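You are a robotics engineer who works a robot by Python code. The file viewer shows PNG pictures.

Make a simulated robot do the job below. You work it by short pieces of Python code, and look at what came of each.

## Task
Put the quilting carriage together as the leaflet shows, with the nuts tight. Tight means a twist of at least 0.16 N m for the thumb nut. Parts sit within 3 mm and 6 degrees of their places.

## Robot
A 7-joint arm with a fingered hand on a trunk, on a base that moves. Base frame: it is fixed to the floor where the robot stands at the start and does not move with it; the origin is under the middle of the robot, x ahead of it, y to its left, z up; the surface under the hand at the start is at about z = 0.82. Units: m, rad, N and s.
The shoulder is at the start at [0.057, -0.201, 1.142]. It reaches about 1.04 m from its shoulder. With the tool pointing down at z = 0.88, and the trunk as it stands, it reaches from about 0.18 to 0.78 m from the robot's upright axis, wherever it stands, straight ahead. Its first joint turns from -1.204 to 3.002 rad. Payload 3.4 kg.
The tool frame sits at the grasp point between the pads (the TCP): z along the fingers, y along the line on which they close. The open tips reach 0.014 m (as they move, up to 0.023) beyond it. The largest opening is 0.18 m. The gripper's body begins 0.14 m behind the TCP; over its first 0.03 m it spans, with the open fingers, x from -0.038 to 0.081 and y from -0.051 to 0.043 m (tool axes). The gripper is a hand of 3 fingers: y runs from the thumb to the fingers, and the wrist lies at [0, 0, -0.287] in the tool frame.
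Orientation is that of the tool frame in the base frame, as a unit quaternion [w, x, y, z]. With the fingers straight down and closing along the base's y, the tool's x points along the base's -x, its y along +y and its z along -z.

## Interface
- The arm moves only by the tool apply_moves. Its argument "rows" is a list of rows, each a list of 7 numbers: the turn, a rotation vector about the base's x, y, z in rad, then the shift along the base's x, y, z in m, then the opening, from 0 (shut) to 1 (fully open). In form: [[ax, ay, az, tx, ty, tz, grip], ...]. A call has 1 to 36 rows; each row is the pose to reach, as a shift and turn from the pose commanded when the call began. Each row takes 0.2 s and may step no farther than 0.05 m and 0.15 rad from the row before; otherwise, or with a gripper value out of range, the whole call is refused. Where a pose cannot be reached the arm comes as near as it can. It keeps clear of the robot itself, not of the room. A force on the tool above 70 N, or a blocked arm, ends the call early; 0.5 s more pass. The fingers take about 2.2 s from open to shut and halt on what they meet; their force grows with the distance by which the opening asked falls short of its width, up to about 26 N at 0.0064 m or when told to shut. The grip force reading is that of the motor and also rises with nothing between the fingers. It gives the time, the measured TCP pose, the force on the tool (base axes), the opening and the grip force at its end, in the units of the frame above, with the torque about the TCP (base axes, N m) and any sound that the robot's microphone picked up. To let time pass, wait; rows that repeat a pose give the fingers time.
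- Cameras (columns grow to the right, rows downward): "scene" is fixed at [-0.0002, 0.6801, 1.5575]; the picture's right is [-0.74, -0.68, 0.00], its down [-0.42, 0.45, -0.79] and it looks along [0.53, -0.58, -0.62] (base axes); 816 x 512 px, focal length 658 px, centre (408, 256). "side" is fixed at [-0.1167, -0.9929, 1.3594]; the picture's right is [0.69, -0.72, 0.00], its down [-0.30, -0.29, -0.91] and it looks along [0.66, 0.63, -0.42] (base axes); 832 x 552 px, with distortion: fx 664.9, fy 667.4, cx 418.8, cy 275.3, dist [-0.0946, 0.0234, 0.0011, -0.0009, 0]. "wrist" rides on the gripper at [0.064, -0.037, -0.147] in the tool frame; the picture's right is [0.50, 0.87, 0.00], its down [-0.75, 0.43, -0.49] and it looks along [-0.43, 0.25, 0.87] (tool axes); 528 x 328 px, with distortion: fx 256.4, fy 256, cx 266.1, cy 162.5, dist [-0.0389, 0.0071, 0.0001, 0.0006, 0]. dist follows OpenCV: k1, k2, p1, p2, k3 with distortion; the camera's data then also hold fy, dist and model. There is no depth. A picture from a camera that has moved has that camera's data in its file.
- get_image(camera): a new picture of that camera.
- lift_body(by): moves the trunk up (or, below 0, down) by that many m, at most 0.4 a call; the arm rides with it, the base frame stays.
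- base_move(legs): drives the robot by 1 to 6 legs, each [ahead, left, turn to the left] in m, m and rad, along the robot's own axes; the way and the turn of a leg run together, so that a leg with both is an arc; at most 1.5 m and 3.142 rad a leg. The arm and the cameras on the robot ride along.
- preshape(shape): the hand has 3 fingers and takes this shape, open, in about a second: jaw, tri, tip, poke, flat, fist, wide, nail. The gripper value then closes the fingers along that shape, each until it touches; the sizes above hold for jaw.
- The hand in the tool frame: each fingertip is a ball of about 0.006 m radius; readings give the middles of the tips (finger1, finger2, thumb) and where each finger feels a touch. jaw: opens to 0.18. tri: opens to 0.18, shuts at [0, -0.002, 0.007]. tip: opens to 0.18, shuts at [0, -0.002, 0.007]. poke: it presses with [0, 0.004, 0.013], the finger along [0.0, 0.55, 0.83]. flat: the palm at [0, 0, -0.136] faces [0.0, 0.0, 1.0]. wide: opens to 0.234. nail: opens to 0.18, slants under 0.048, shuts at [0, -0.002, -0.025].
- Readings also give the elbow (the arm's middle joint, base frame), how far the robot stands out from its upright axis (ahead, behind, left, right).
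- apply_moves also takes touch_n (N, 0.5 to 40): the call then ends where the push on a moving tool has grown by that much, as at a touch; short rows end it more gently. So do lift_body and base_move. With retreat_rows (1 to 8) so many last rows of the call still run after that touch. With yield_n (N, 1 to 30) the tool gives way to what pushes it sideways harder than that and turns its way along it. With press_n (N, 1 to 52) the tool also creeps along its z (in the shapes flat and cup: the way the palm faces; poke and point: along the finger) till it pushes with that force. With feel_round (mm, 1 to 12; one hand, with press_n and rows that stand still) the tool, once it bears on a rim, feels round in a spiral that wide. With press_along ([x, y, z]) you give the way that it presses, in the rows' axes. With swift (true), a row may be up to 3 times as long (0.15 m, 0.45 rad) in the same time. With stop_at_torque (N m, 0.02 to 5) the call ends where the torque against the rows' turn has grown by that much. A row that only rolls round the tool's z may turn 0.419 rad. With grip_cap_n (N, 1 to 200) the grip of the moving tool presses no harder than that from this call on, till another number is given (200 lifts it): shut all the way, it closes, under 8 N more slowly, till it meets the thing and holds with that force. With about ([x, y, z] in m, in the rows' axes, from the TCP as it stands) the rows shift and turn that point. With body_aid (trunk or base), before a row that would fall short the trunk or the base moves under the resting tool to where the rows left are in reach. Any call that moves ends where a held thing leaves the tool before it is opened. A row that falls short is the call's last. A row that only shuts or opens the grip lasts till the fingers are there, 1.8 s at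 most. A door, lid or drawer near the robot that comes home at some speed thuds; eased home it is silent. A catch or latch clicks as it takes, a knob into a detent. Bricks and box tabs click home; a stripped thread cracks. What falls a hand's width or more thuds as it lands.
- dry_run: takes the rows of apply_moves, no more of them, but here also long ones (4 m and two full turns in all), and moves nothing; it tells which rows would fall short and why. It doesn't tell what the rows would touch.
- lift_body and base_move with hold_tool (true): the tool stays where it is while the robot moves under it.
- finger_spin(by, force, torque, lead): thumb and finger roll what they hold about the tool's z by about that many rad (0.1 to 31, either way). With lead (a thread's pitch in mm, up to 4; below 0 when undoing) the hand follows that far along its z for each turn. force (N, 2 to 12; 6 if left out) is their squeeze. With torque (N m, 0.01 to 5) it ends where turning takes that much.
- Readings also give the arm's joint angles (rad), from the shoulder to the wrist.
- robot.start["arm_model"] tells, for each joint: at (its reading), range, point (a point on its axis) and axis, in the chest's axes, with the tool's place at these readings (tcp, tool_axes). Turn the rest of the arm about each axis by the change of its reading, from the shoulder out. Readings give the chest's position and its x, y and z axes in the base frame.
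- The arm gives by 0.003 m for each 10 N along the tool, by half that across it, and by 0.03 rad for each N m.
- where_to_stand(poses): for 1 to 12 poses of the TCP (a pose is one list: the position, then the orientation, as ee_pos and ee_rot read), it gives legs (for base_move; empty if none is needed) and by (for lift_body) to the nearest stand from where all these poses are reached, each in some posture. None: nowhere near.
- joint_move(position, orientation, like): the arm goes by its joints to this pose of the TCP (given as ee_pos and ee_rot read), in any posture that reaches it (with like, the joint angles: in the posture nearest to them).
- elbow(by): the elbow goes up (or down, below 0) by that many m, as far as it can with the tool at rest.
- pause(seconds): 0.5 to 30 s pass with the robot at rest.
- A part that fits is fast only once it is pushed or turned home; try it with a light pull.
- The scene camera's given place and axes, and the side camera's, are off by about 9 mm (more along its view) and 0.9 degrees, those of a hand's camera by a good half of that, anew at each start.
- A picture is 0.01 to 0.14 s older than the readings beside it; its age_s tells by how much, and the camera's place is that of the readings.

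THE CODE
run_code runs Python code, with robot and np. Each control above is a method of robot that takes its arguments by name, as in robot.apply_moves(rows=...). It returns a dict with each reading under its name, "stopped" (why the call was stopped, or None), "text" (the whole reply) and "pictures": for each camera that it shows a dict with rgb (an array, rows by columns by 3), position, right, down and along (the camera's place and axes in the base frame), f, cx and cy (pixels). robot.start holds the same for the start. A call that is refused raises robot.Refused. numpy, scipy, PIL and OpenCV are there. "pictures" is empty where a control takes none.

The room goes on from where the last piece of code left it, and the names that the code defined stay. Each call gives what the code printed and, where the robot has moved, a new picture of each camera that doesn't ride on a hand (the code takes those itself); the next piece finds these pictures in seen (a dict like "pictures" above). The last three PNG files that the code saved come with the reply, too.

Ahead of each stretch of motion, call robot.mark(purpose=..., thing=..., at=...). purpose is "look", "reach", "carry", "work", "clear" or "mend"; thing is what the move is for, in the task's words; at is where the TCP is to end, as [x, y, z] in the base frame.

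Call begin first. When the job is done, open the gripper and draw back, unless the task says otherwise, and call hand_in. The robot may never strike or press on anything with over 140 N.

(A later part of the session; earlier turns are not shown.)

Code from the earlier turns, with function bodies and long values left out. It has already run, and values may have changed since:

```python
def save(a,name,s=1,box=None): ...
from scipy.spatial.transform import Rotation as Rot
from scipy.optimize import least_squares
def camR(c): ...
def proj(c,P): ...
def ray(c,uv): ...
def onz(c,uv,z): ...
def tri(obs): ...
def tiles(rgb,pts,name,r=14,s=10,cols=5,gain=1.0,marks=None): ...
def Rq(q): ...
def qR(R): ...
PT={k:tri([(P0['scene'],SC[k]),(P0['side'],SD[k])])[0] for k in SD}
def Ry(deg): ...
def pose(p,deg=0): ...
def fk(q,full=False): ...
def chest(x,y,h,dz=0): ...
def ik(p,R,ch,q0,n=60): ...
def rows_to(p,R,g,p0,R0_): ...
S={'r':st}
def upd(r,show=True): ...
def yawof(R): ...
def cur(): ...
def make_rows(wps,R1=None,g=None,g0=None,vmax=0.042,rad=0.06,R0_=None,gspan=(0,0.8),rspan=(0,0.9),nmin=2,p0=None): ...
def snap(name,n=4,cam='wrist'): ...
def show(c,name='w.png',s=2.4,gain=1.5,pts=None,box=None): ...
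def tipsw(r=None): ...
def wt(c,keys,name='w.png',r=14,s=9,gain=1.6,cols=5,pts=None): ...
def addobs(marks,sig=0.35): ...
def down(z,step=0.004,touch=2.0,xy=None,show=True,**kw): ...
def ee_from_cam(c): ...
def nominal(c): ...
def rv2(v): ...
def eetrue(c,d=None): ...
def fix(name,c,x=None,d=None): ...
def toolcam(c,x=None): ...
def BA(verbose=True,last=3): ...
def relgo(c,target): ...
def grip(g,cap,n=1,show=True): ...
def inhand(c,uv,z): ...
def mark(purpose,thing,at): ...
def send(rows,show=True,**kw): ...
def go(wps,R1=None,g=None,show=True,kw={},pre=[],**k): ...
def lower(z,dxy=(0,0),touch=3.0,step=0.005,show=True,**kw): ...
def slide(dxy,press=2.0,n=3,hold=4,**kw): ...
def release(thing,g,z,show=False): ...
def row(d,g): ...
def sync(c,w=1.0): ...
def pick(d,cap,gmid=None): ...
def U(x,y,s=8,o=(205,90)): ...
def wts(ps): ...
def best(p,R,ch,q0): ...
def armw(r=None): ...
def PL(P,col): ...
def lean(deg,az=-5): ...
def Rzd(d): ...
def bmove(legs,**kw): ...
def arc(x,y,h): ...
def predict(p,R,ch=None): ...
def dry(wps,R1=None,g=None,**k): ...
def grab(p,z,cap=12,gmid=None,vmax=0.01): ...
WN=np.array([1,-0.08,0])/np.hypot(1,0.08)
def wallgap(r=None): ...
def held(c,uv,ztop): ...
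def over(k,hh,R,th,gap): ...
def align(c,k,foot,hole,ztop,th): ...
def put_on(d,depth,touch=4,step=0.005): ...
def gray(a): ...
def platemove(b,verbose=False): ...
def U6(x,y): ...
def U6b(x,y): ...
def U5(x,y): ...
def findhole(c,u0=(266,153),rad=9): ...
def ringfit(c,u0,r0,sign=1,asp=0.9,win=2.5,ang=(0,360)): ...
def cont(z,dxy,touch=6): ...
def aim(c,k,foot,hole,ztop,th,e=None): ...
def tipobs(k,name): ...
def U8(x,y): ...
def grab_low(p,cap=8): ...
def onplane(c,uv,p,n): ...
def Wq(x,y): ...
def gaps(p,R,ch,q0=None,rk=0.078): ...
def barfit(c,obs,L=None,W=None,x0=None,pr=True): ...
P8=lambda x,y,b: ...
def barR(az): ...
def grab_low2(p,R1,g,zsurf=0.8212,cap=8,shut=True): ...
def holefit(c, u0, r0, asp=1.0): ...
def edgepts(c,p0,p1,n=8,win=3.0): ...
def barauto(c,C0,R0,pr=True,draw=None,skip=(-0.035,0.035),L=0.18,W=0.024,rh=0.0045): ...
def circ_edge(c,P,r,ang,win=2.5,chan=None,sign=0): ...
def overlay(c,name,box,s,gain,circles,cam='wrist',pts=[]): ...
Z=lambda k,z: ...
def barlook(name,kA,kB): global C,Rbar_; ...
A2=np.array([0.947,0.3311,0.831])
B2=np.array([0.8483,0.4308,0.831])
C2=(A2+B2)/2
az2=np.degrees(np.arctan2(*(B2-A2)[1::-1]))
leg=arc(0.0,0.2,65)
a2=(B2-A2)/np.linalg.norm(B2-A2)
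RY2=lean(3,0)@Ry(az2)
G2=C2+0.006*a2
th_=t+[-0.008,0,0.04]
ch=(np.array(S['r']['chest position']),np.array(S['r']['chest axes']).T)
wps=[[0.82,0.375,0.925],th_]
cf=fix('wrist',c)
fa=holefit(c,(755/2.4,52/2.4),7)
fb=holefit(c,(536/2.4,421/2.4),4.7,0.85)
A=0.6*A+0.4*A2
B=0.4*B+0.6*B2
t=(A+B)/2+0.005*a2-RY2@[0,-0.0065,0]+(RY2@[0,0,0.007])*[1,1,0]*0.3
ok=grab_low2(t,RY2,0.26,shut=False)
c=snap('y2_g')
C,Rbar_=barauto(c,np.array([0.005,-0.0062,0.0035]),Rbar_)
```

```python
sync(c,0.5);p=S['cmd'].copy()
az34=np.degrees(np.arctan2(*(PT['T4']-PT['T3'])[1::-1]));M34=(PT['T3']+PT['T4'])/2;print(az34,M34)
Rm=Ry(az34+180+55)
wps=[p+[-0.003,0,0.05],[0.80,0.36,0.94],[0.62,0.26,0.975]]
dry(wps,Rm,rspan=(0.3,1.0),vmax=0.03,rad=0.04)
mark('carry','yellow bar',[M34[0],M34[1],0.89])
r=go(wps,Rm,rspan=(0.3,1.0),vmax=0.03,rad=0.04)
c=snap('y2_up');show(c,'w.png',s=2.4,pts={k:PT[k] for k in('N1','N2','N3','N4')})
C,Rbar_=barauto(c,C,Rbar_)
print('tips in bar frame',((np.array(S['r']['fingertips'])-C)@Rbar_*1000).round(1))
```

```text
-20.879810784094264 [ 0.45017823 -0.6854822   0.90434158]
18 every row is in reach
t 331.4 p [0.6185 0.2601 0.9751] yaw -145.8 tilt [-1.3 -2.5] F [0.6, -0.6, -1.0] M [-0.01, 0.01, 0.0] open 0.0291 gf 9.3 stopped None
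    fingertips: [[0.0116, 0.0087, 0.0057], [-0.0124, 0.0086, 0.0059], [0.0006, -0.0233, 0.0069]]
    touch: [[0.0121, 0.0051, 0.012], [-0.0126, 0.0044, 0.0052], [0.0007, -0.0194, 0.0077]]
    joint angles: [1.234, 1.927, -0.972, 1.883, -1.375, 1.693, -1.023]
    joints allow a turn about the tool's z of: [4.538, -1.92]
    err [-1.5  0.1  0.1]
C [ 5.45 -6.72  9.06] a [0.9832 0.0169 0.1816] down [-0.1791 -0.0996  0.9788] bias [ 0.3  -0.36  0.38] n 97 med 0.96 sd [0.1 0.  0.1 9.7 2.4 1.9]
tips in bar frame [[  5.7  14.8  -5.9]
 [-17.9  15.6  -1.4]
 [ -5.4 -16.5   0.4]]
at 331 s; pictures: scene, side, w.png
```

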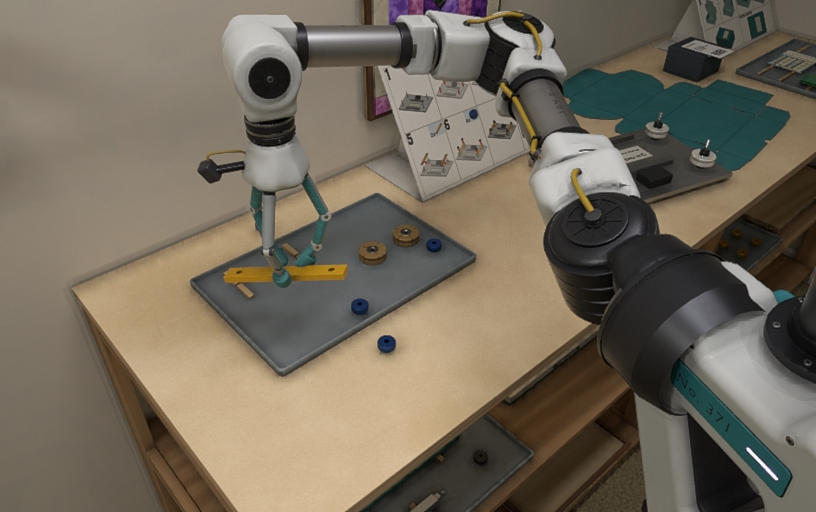

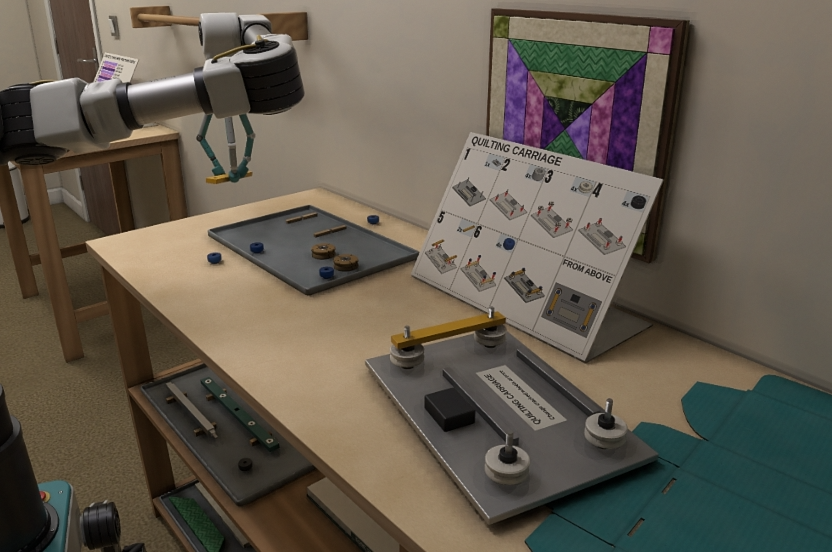

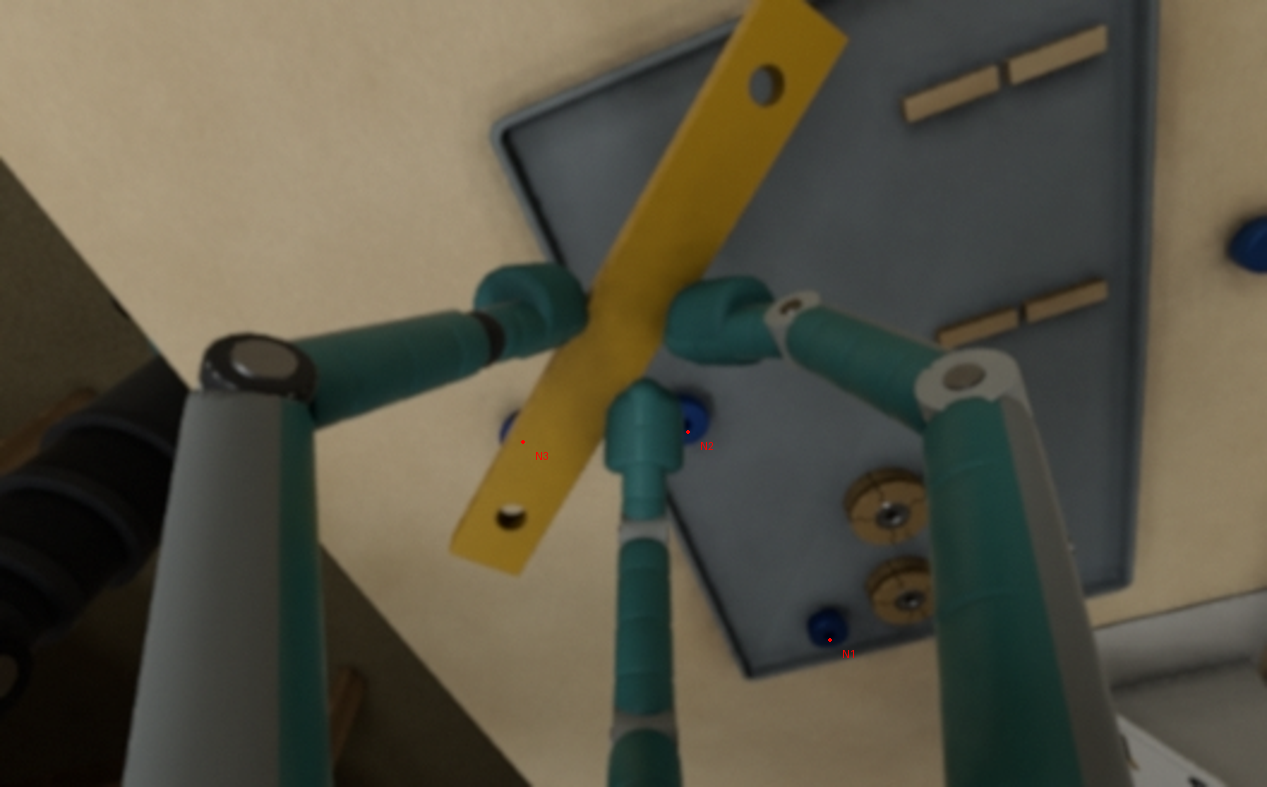

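```python
cf=fix('wrist',c);pe,Re=eetrue(c)
ob=onz(cf,np.array([(905,122),(905,98),(938,345),(938,333),(1000,75),(1020,318)])/2.4,0.829)
cn=onz(cf,np.array([(505,133),(752,672),(735,25)])/2.4,0.830)
a_=Re@Rbar_[:,0];a_[2]=0;a_/=np.linalg.norm(a_);n_=np.cross([0,0,1],a_)
def dline(P,p,q):
    t=(q-p)[:2]/np.linalg.norm((q-p)[:2]);return np.abs((P[:,:2]-p[:2])@[-t[1],t[0]]).min()
best=None
for x in np.arange(0.64,0.70,0.005):
    for y in np.arange(0.20,0.28,0.005):
        P=np.array([[x,y,0.83]])+np.array([s*a_+k*0.012*n_ for s in np.linspace(-0.09,0.09,19) for k in(-1,1)])
        g_=min(dline(P,cn[0],cn[1]),dline(P,cn[0],cn[2]),min(np.linalg.norm((P-o)[:,:2],axis=1).min() for o in ob),np.linalg.norm(P[:,:2]-[0.596,0.153],axis=1).min()-0.014)
        if best is None or g_>best[0]: best=(g_,x,y)
print(best,ob.round(3),cn.round(3))
if best[0]>0.015: ctr=np.array(best[1:]);zf=0.8263
else: ctr=np.array([0.47,0.29]);zf=0.8212
t=np.r_[ctr-(Re@C)[:2],zf+0.062];print(t)
mark('mend','yellow bar',[t[0],t[1],zf+0.0136])
r=go([t],vmax=0.022)
z0=S['cmd'][2];zs=list(np.arange(z0-0.005,zf+0.018,-0.005))+[zf+k for k in(0.017,0.0155,0.014,0.0125,0.011)]
r=send([row([0,0,z-z0],S['g']) for z in zs],touch_n=3.5)
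c=snap('y2_dn');show(c,'w.png',s=2.4,pts={})
```

```text
(np.float64(0.01411454200456458), np.float64(0.67), np.float64(0.24000000000000005)) [[0.746 0.248 0.829]
 [0.749 0.258 0.829]
 [0.736 0.13  0.829]
 [0.738 0.137 0.829]
 [0.789 0.25  0.829]
 [0.779 0.127 0.829]] [[ 0.583  0.32   0.83 ]
 [ 0.551 -0.088  0.83 ]
 [ 0.691  0.316  0.83 ]]
[0.46929663 0.28138901 0.8832    ]
t 333.9 p [0.501  0.2753 0.9045] yaw -145.8 tilt [-8.2 -0.4] F [0.9, -0.8, 0.6] M [0.0, -0.01, -0.04] open 0.0269 gf 0.1 stopped stopped in row 11: the held thing left the tool; the commanded pose is now the measured one
    fingertips: [[0.017, 0.0096, 0.007], [-0.0175, 0.0099, 0.0063], [0.0003, -0.0204, 0.0065]]
    joint angles: [1.197, 1.965, -1.084, 2.253, -1.408, 1.484, -0.71]
    joints allow a turn about the tool's z of: [4.189, -2.269]
    stopped in row 11: the held thing left the tool; the commanded pose is now the measured one
    err [31.7 -6.1  0. ]
t 336.8 p [0.5021 0.2733 0.8568] yaw -145.8 tilt [-6.3  0.1] F [-0.6, -0.7, 1.4] M [-0.03, -0.04, -0.01] open 0.0269 gf 0.0 stopped stopped in row 12: the force on the tool changed by as much as was asked; the commanded pose now lies on the row's line, as far along as the tool got
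    fingertips: [[0.017, 0.0096, 0.007], [-0.0175, 0.0099, 0.0063], [0.0003, -0.0204, 0.0065]]
    touch: [[0.0151, 0.0132, 0.0148], -, -]
    joint angles: [1.14, 1.948, -1.185, 2.26, -1.501, 1.353, -0.693]
    joints allow a turn about the tool's z of: [3.665, -2.269]
    stopped in row 12: the force on the tool changed by as much as was asked; the commanded pose now lies on the row's line, as far along as the tool got
    err [32.8 -8.1  0. ]
at 337 s; pictures: scene, side, w.png
```

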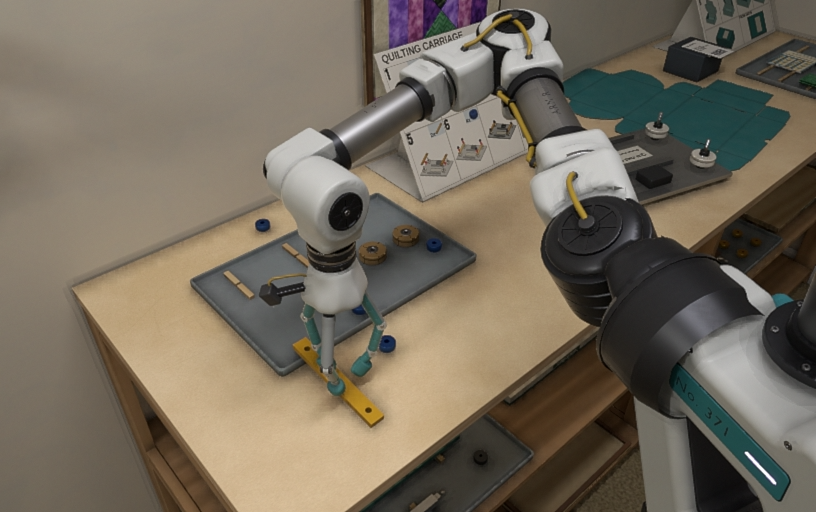

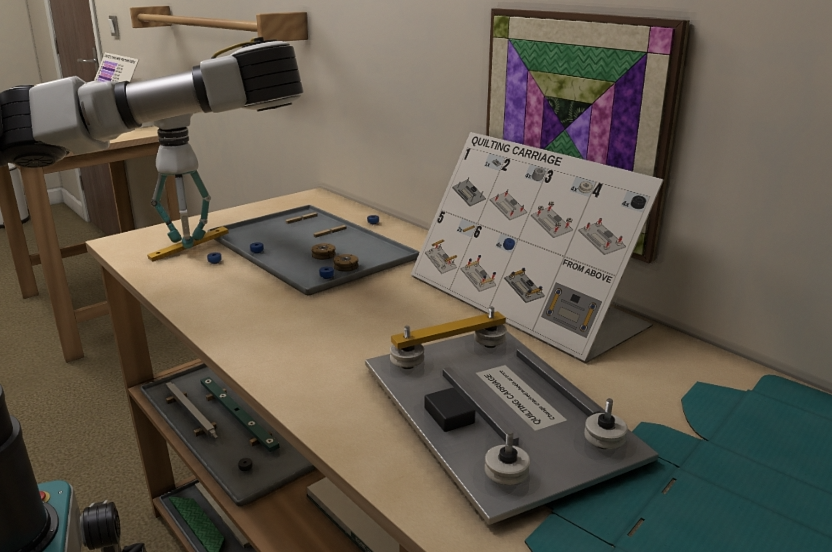

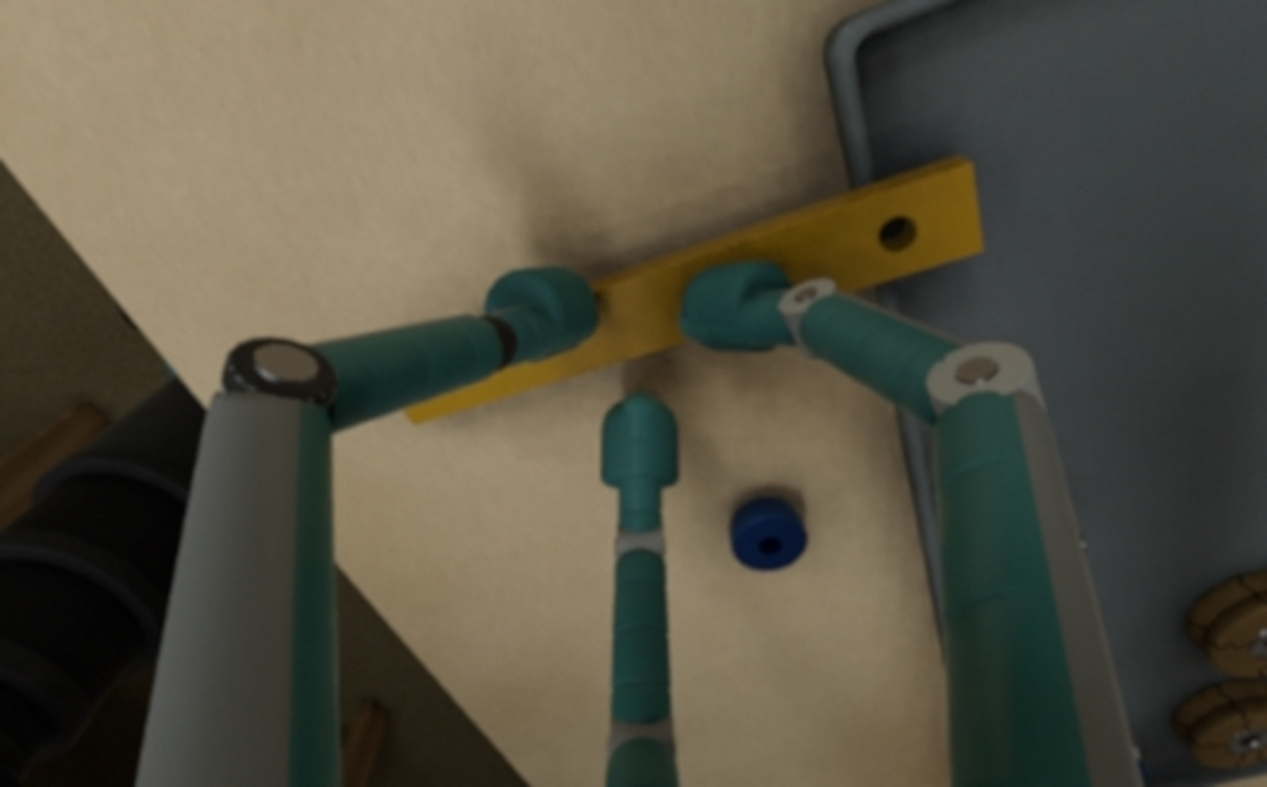

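```python
def send(rows,show=True,**kw):
    r=robot.apply_moves(rows=rows,**kw);upd(r,show);c0=S['cmd'].copy();S['g']=rows[-1][6]
    S['cmd']=c0+np.array(rows[-1][3:6])
    if r['stopped'] or 'press_n' in kw:
        S['cmd'][2]=r['ee_pos'][2]
        if np.linalg.norm(S['cmd']-r['ee_pos'])>0.004 or 'measured one' in (r['stopped'] or ''): S['cmd']=np.array(r['ee_pos'],float);print('    cmd reset')
    if show: print('    err',((cur()[0]-S['cmd'])*1000).round(1))
    return r
S['cmd']=eetrue(c)[0].copy();print(S['cmd'])
csc=snap('sc_y2',n=5,cam='scene');csd=snap('sd_y2',n=5,cam='side')
show(csc,'s1.png',s=9,gain=1.1,pts={},box=(280,325,400,440))
show(csd,'s2.png',s=10,gain=1.3,pts={},box=(135,210,245,275))
show(c,'w1.png',s=4.5,gain=1.8,pts={},box=(155,45,425,195))
```

```text
[0.50206325 0.27363999 0.85651905]
at 337 s; pictures: s1.png, s2.png, w1.png
```

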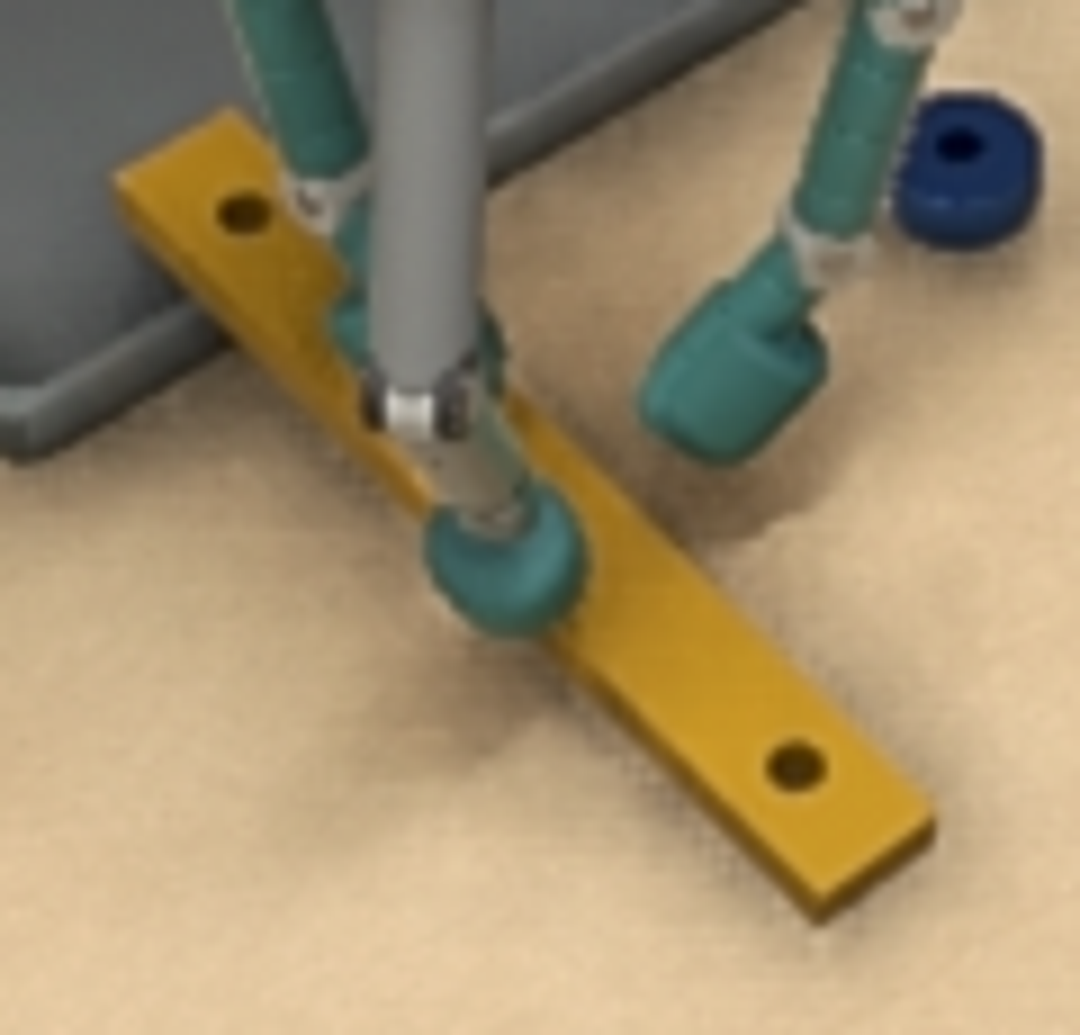

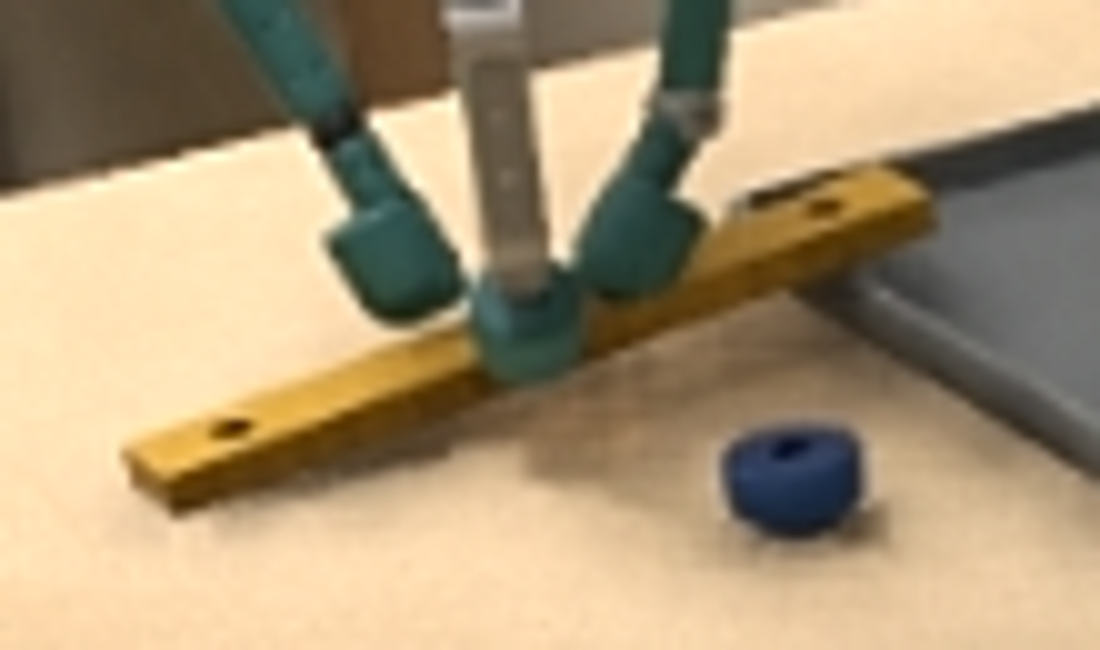

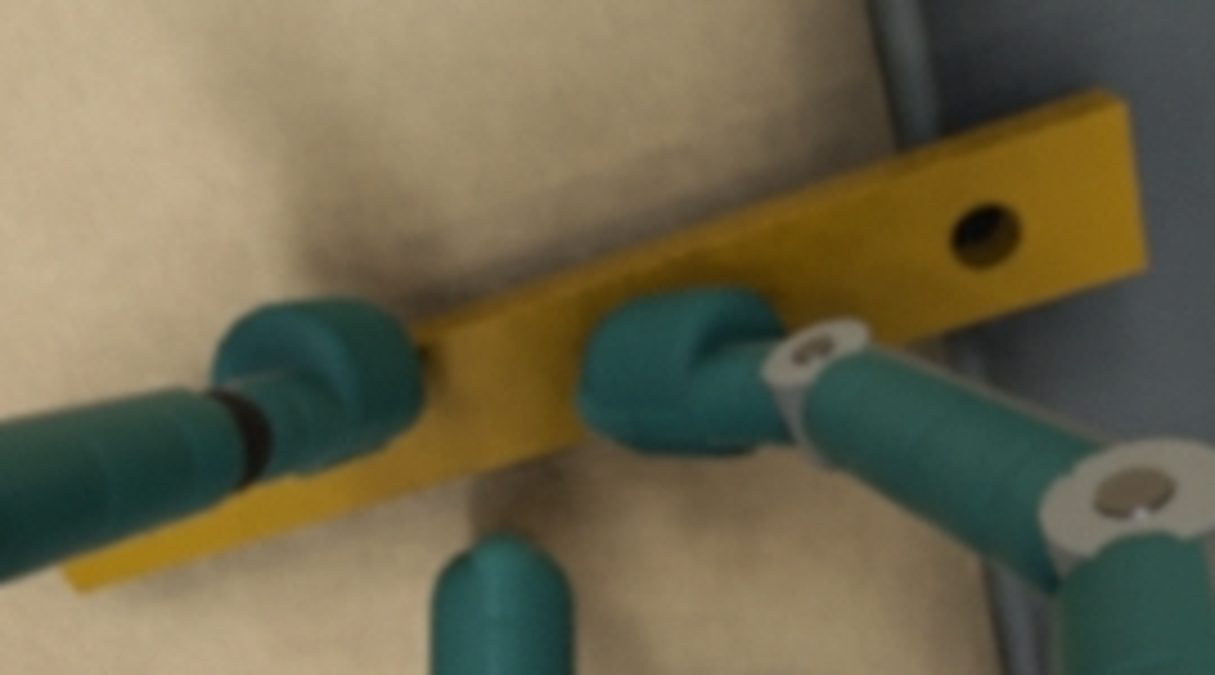

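```python
def barworld(obsl,x0):
    def model(x):
        R=rv2(x[3:6])@barR(x0[3]);a,n,u=R.T;C=x[:3];l,w=0.18,0.024
        return {'A':C+0.07*a,'B':C-0.07*a,'Al':C+l/2*a-w/2*n,'Ar':C+l/2*a+w/2*n,'Bl':C-l/2*a-w/2*n,'Br':C-l/2*a+w/2*n},R
    def res(x):
        m,R=model(x);o=[]
        for cf,ob,sg in obsl:
            for k,uv in ob.items(): o+=list((proj(cf,m[k])[0]-uv)/sg)
        return np.array(o)
    s=least_squares(res,list(x0[:3])+[0,0,0],x_scale=[1e-3]*3+[1e-2]*3);m,R=model(s.x);print('C',s.x[:3].round(4),'a',R[:,0].round(4),'down',R[:,2].round(4),'res',s.fun.round(1));return s.x[:3],R,m
Q=lambda x,y,b,s:(b[0]+x/s,b[1]+y/s)
# looking from above along the bar toward A (the tray end): l = left = +y side
w={'A':Q(986,236,(155,45),4.5),'Al':Q(1127,103,(155,45),4.5),'Ar':Q(1148,268,(155,45),4.5),'Br':Q(80,595,(155,45),4.5)}
sc={'A':Q(244,213,(280,325),9),'B':Q(797,766,(280,325),9),'Al':Q(114,176,(280,325),9),'Ar':Q(232,106,(280,325),9),'Bl':Q(820,902,(280,325),9),'Br':Q(936,815,(280,325),9)}
sd={'A':Q(823,209,(135,210),10),'B':Q(231,429,(135,210),10),'Bl':Q(122,447,(135,210),10),'Br':Q(172,480,(135,210),10),'Al':Q(885,165,(135,210),10),'Ar':Q(937,200,(135,210),10)}
Cw,Rw,m=barworld([(fix('wrist',c),w,0.5),(fix('scene',csc),sc,0.5),(fix('side',csd),sd,0.6)],[0.51,0.28,0.84,-10])
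print({k:v.round(4).tolist() for k,v in m.items()})
pe,Re=eetrue(c);print('tips in bar frame',((pe+c['tips']@Re.T-Cw)@Rw*1000).round(1))
```

```text
C [0.5078 0.2791 0.8392] a [ 0.9919 -0.0668  0.1085] down [ 0.1077 -0.0149 -0.9941] res [-1.1 -0.3 -0.9 -1.1 -1.   0.1 -0.8 -2.3  0.8 -1.4 -0.3 -0.8  0.5 -1.5  0.5 -1.6  0.1 -1.9  1.  -2.1  1.5  0.   1.4  0.5  1.   0.5  0.1  0.4  0.3  0.1  0.1 -1.3]
{'A': [0.5772, 0.2744, 0.8468], 'B': [0.4384, 0.2838, 0.8316], 'Al': [0.5979, 0.285, 0.8489], 'Ar': [0.5962, 0.2611, 0.849], 'Bl': [0.4193, 0.2971, 0.8293], 'Br': [0.4177, 0.2731, 0.8295]}
tips in bar frame [[ 14.9   3.   -8.6]
 [-11.8  24.5 -12.2]
 [-16.5 -10.3 -12.8]]
at 337 s; pictures: none, as the robot has not moved
```

```python
Rg=Rw.copy();tg=Cw-Rg@[0,-0.0065,0.0015];print(tg,yawof(Rg))
S['Rc']=rv2(0.5*Rot.from_matrix(eetrue(c)[1]@S['Rc'].T).as_rotvec())@S['Rc']
mark('mend','yellow bar',tg)
th_=tg-Rg[:,2]*0.026
r=go([S['cmd']+[0,0,0.011],th_],Rg,0.26,vmax=0.01,rspan=(0.35,1.0),gspan=(0.25,0.9),rad=0.005)
c=snap('y2_h2');sync(c,0.7)
pe,Re=eetrue(c);C_,R_=barauto(c,Re.T@(Cw-pe),Re.T@Rw,skip=(-0.03,0.02));Cw2=pe+Re@C_;Rw2=Re@R_;print(Cw2,Rw2[:,0],Rw2[:,2])
show(c,'w.png',s=2.4,pts=m)
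```

```text
[0.50719402 0.27262357 0.840736  ] 176.10132763647346
t 339.6 p [0.5042 0.2755 0.8645] yaw 176.3 tilt [107.5 -13.4] F [-0.5, 0.4, 0.7] M [-0.01, -0.01, -0.02] open 0.045 gf 0.0 stopped None
    fingertips: [[0.0255, 0.0154, 0.008], [-0.0264, 0.0147, 0.0083], [0.0, -0.0298, 0.0083]]
    joint angles: [1.136, 1.93, -1.126, 2.335, -1.6, 1.408, 0.086]
    joints allow a turn about the tool's z of: [2.793, -2.967]
    err [-0.2  2.5 -2.1]
C [-0.47 -5.52 25.29] a [ 1.      0.0004 -0.0055] down [0.0055 0.029  0.9996] bias [-0.08  0.29  0.78] n 127 med 0.85 sd [ 0.   0.   0.2 12.5  2.8  0.7]
[0.50664398 0.2807017  0.83920603] [ 0.99155232 -0.06312737  0.113309  ] [ 0.11079447 -0.04201372 -0.9929549 ]
at 340 s; pictures: scene, side, w.png
```

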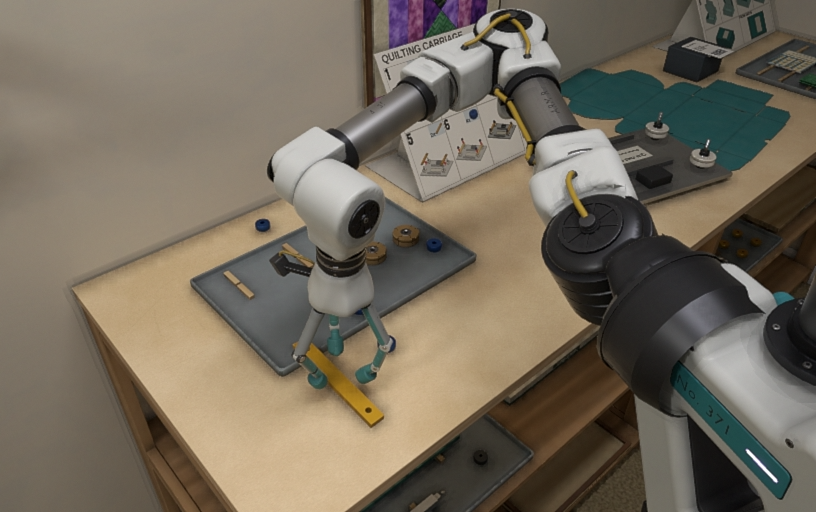

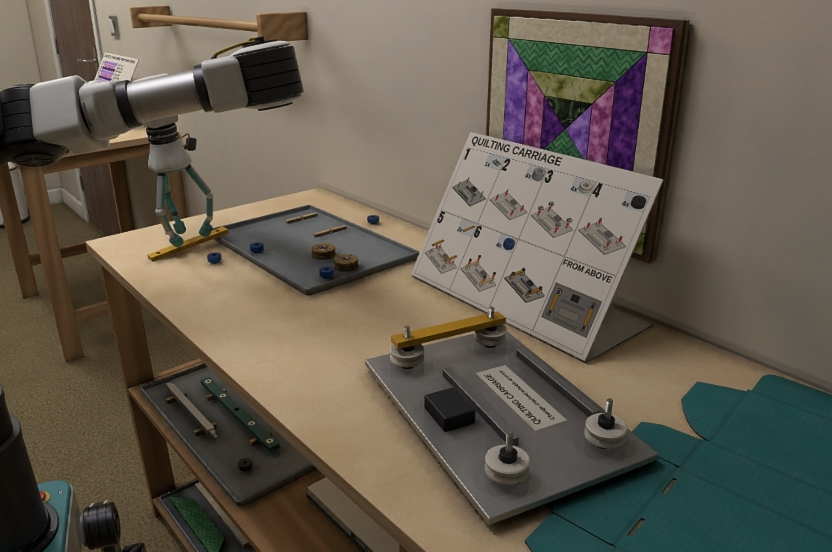

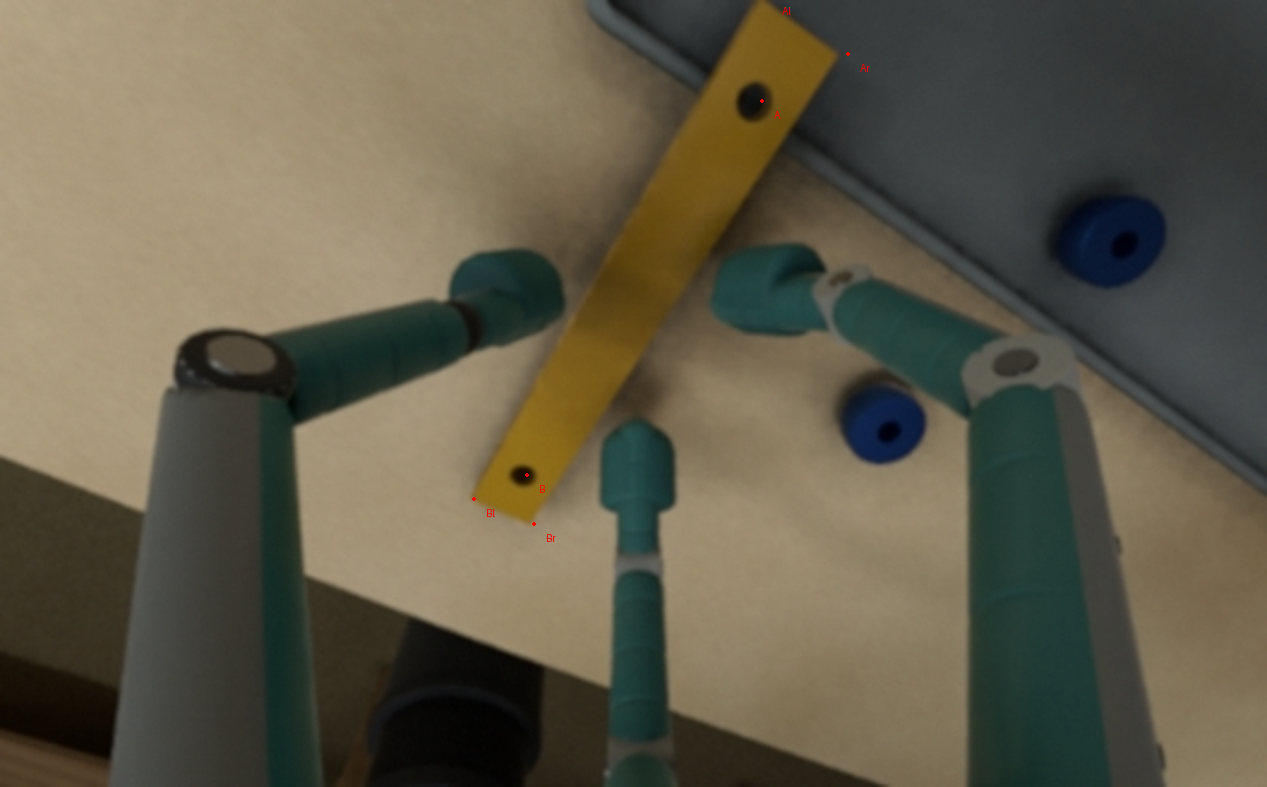

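```python
tg=0.7*Cw2+0.3*Cw-Rg@[0,-0.0065,0.0022];d=tg-S['cmd'];print(d)
r=send([row(d*f,S['g']) for f in(0.15,0.35,0.55,0.75,0.9,1.0)],touch_n=2.0)
if not r['stopped']:
    r=send([row([0,0,0],0.15)]*3,grip_cap_n=10)
c=snap('y2_g2');show(c,'w.png',s=2.4,pts={})
C,Rbar_=barauto(c,np.array([0.0,-0.0062,0.002]),np.eye(3))
print('tips in bar frame',((np.array(S['r']['fingertips'])-C)@Rbar_*1000).round(1))
```

```text
[ 0.00216143 -0.0009808  -0.02363953]
t 341.5 p [0.5079 0.2735 0.8427] yaw 176.3 tilt [107.5 -13.4] F [0.4, -0.3, -0.2] M [-0.02, 0.01, -0.04] open 0.045 gf 0.0 stopped None
    fingertips: [[0.0255, 0.0154, 0.008], [-0.0264, 0.0147, 0.0083], [0.0, -0.0298, 0.0083]]
    joint angles: [1.107, 1.922, -1.175, 2.328, -1.651, 1.349, 0.094]
    joints allow a turn about the tool's z of: [2.793, -2.967]
    err [ 1.6 -0.3  1.3]
t 343.3 p [0.5078 0.2735 0.8427] yaw 176.3 tilt [107.5 -13.4] F [0.4, 0.1, 0.6] M [-0.01, -0.01, 0.02] open 0.0283 gf 6.4 stopped None
    mean force: [0.19, 0.01, 0.0]
    fingertips: [[0.0099, 0.0078, 0.0056], [-0.0113, 0.0077, 0.0051], [0.0004, -0.0228, 0.0064]]
    touch: [[0.01, 0.0047, 0.0045], [-0.0105, 0.0041, 0.0054], [-0.0001, -0.0202, 0.0066]]
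    joint angles: [1.105, 1.922, -1.175, 2.328, -1.651, 1.349, 0.094]
    joints allow a turn about the tool's z of: [2.793, -2.967]
    err [ 1.5 -0.3  1.3]
C [-0.82 -7.36  1.84] a [1.     0.0065 0.0007] down [-0.001   0.0484  0.9988] bias [-0.1   0.16  0.71] n 114 med 1.07 sd [ 0.   0.   0.2 10.9  2.5  0.7]
tips in bar frame [[ 10.8  14.9   4.5]
 [-10.4  14.9   4. ]
 [  1.1 -15.7   3.8]]
at 343 s; pictures: scene, side, w.png
```

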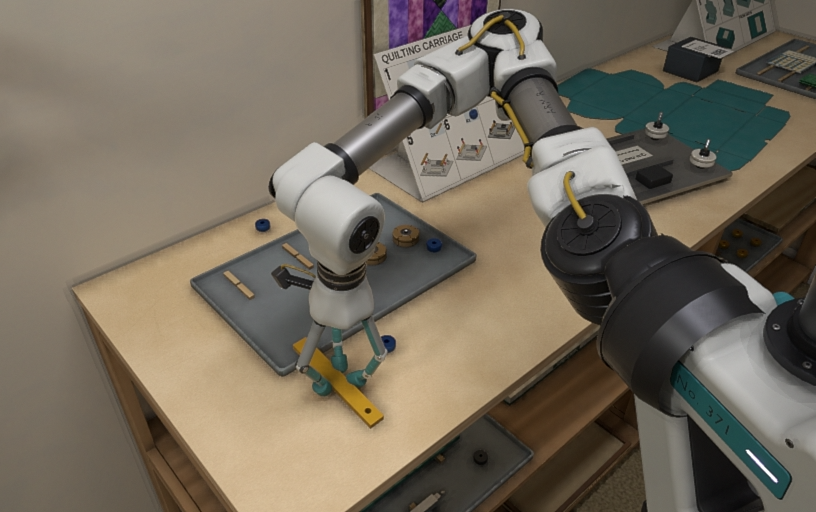

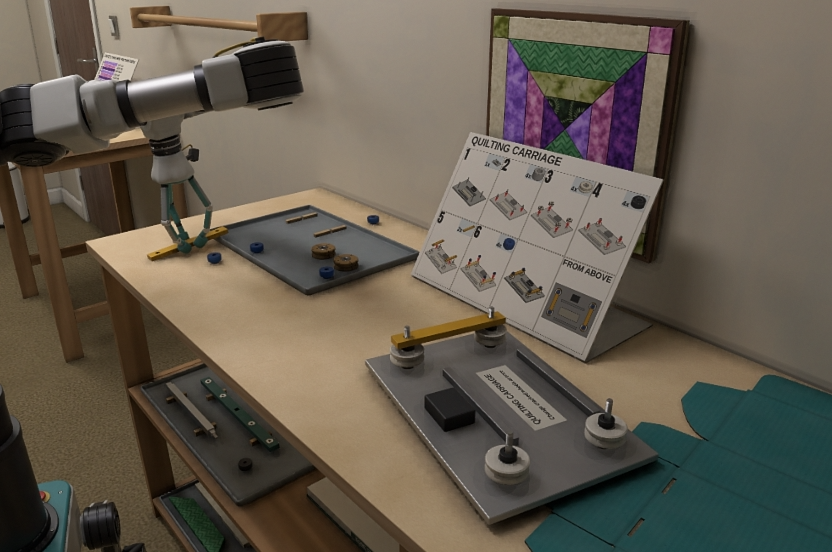

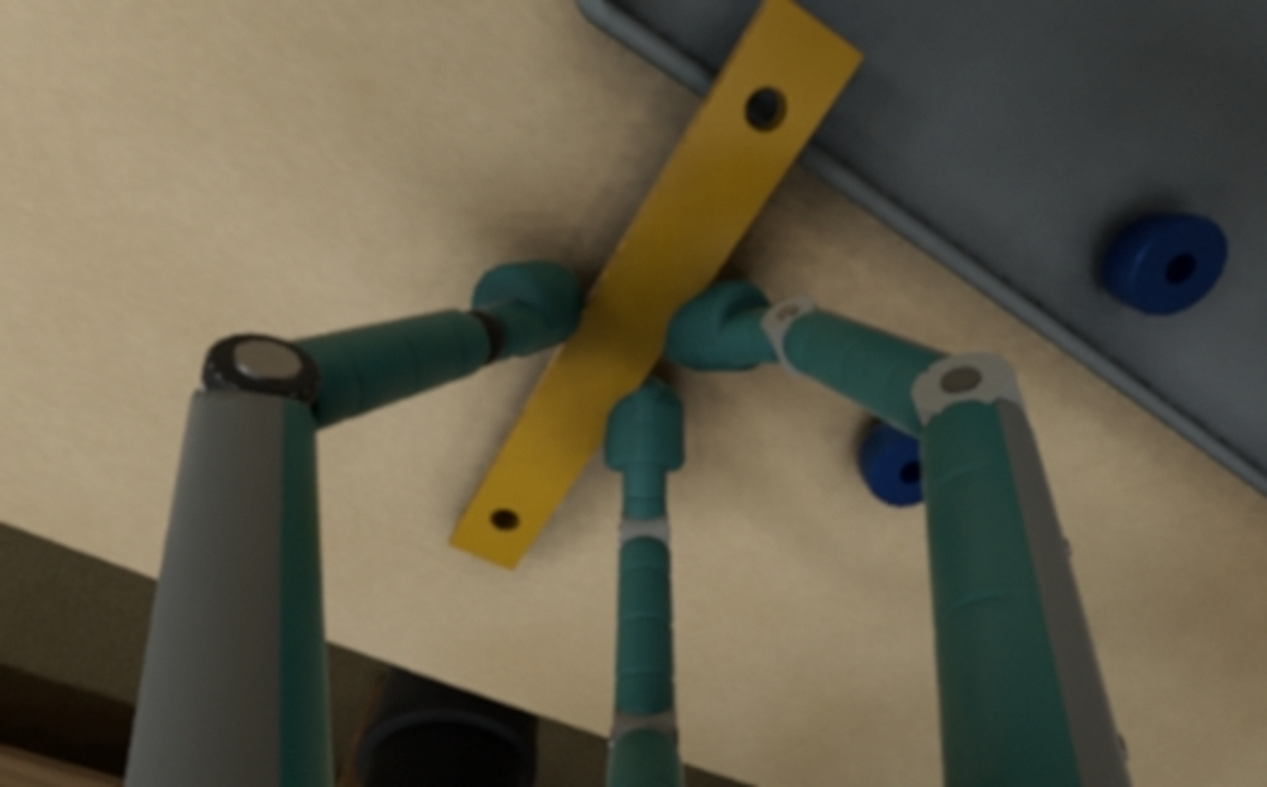

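```python
sync(c,0.5);p=S['cmd'].copy()
mark('carry','yellow bar',[M34[0],M34[1],0.89])
r=go([p+[-0.003,0,0.035]],Ry(178),g=0.09,g0=0.09,vmax=0.011,rspan=(0.3,1.0),pre=[row([0,0,0],0.09)],kw=dict(grip_cap_n=10))
c=snap('y2_l2');show(c,'w.png',s=2.4,pts={})
C,Rbar_=barauto(c,C,Rbar_)
print('tips in bar frame',((np.array(S['r']['fingertips'])-C)@Rbar_*1000).round(1))
```

```text
t 345.2 p [0.5037 0.2729 0.8769] yaw 178.3 tilt [2. 2.] F [0.1, 0.1, -0.7] M [0.0, -0.02, -0.02] open 0.0288 gf 9.5 stopped None
    fingertips: [[0.0099, 0.0078, 0.0056], [-0.0113, 0.0077, 0.0051], [0.0001, -0.024, 0.0068]]
    touch: [[0.0105, 0.0045, 0.005], [-0.0109, 0.004, 0.0049], [-0.0003, -0.0203, 0.008]]
    joint angles: [1.136, 1.967, -1.129, 2.26, -1.464, 1.393, -0.077]
    joints allow a turn about the tool's z of: [3.142, -2.793]
    err [-0.4 -0.9  0.2]
C [-0.89 -7.97  1.8 ] a [1.    0.006 0.001] down [-0.0012  0.0338  0.9994] bias [-0.1   0.17  0.56] n 111 med 0.85 sd [0.  0.  0.1 8.3 1.8 0.5]
tips in bar frame [[ 10.9  15.6   4.3]
 [-10.3  15.6   3.8]
 [  0.9 -16.2   4.4]]
at 345 s; pictures: scene, side, w.png
```

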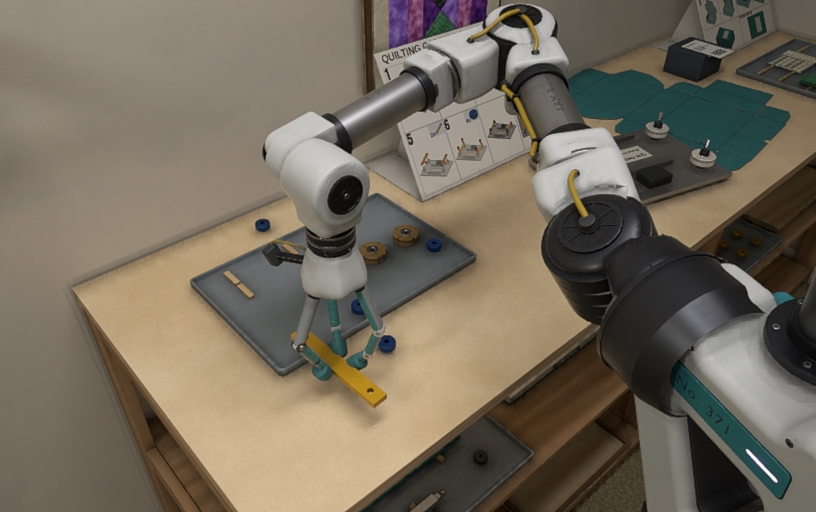

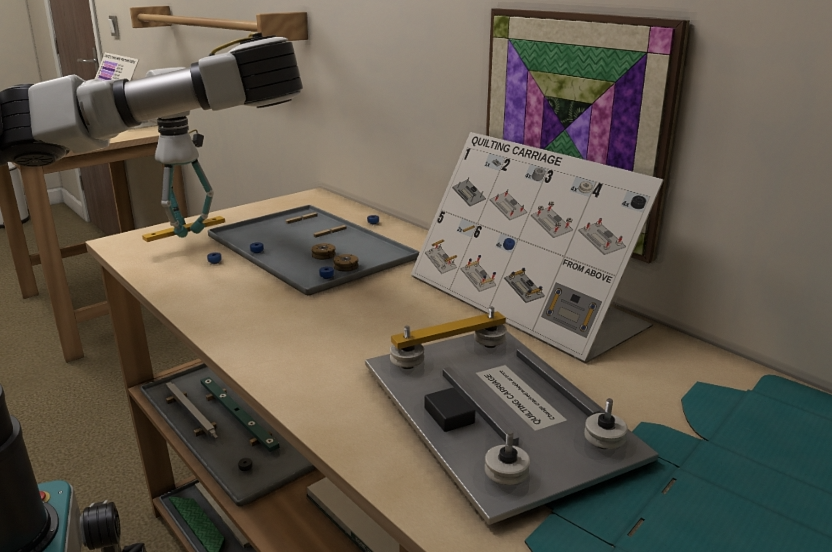

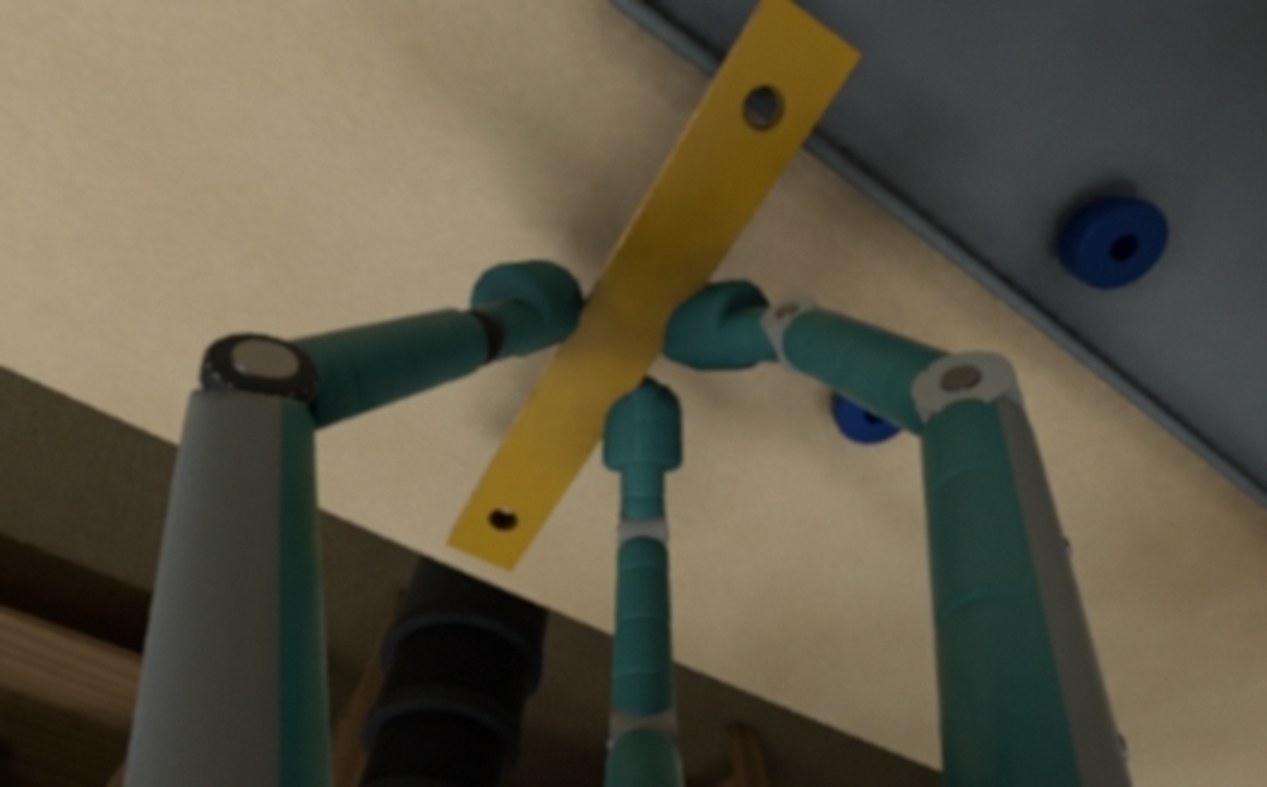

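```python
r=go([[0.53,0.285,0.93],[0.58,0.315,0.952]],Ry(az34+180+55),vmax=0.022,rad=0.04)
c=snap('y2_l3');C,Rbar_=barauto(c,C,Rbar_);tb=(np.array(S['r']['fingertips'])-C)@Rbar_*1000;print('tips in bar frame',tb.round(1))
if tb[:,2].min()>2.5 and abs(Rbar_[2,0])<0.04:
    Rc0=S['Rc'].copy();h0=S['r']['robot x, y, heading'][2]
    leg=arc(-0.004,0.0,10);print(leg)
    r=bmove([leg]);S['Rc']=Rzd(np.degrees(S['r']['robot x, y, heading'][2]-h0))@Rc0
    c=snap('y2_home');sync(c,0.8);print(S['cmd'],Rot.from_matrix(eetrue(c)[1]@S['Rc'].T).as_rotvec())
    C,Rbar_=barauto(c,C,Rbar_);print('tips in bar frame',((np.array(S['r']['fingertips'])-C)@Rbar_*1000).round(1))
show(c,'w.png',s=2.4,pts={k:PT[k] for k in('T1','T2','T3','T4')})
```

```text
t 347.4 p [0.581  0.3156 0.9518] yaw -145.9 tilt [-1.8  5.7] F [0.0, -0.3, -0.9] M [-0.03, -0.01, 0.0] open 0.0288 gf 10.4 stopped None
    fingertips: [[0.0099, 0.0078, 0.0056], [-0.0113, 0.0077, 0.0051], [0.0001, -0.024, 0.0068]]
    touch: [[0.0099, 0.0033, 0.0054], [-0.0115, 0.0043, 0.0045], [0.0004, -0.0198, 0.0072]]
    joint angles: [1.173, 1.803, -0.897, 1.967, -1.403, 1.681, -0.82]
    joints allow a turn about the tool's z of: [3.84, -2.094]
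    err [ 1.   0.6 -0.2]
C [-0.82 -8.21  1.07] a [ 1.      0.0024 -0.0096] down [0.0095 0.0265 0.9996] bias [-0.07 -0.42  0.45] n 114 med 1.16 sd [0.  0.1 0.2 9.7 2.9 0.8]
tips in bar frame [[ 10.7  15.9   5.1]
 [-10.5  15.8   4.3]
 [  0.8 -15.9   5.3]]
[np.float64(-0.13133867894804377), np.float64(-0.1661187557387172), np.float64(-0.960467074800567)]
t 353.3 p [ 0.601  -0.0061  0.9519] yaw -168.7 tilt [0. 0.] F [-0.1, -0.2, -1.9] M [0.0, 0.03, -0.04] open 0.0291 gf 10.0 stopped stopped in leg 1: the robot was blocked (the scanner: something stands in the base's way); the commanded pose is now the measured one
    fingertips: [[0.0099, 0.0078, 0.0056], [-0.0104, 0.0072, 0.005], [0.0001, -0.024, 0.0068]]
    touch: [[0.0094, 0.0036, 0.0042], [-0.0104, 0.0033, 0.0044], [0.0, -0.0204, 0.0078]]
    joint angles: [1.171, 1.801, -0.894, 1.967, -1.405, 1.686, -0.817]
    stops so far: 1
    stopped in leg 1: the robot was blocked (the scanner: something stands in the base's way); the commanded pose is now the measured one
   base [0.0227, 0.117, 0.731] chest [0.0533, 0.136, 1.1512] out [0.448, 0.288, 0.261, 0.656]
[ 0.60106622 -0.0060004   0.95142162] [0.00061706 0.00146802 0.00534754]
C [-0.84 -8.47  0.17] a [ 0.9998 -0.0009 -0.0201] down [0.0201 0.026  0.9995] bias [-0.1   0.26  0.66] n 115 med 1.13 sd [ 0.   0.1  0.2 10.1  2.7  0.8]
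tips in bar frame [[ 10.6  16.1   6.1]
 [ -9.7  15.5   5. ]
 [  0.8 -15.7   6.2]]
at 353 s; pictures: scene, side, w.png
```

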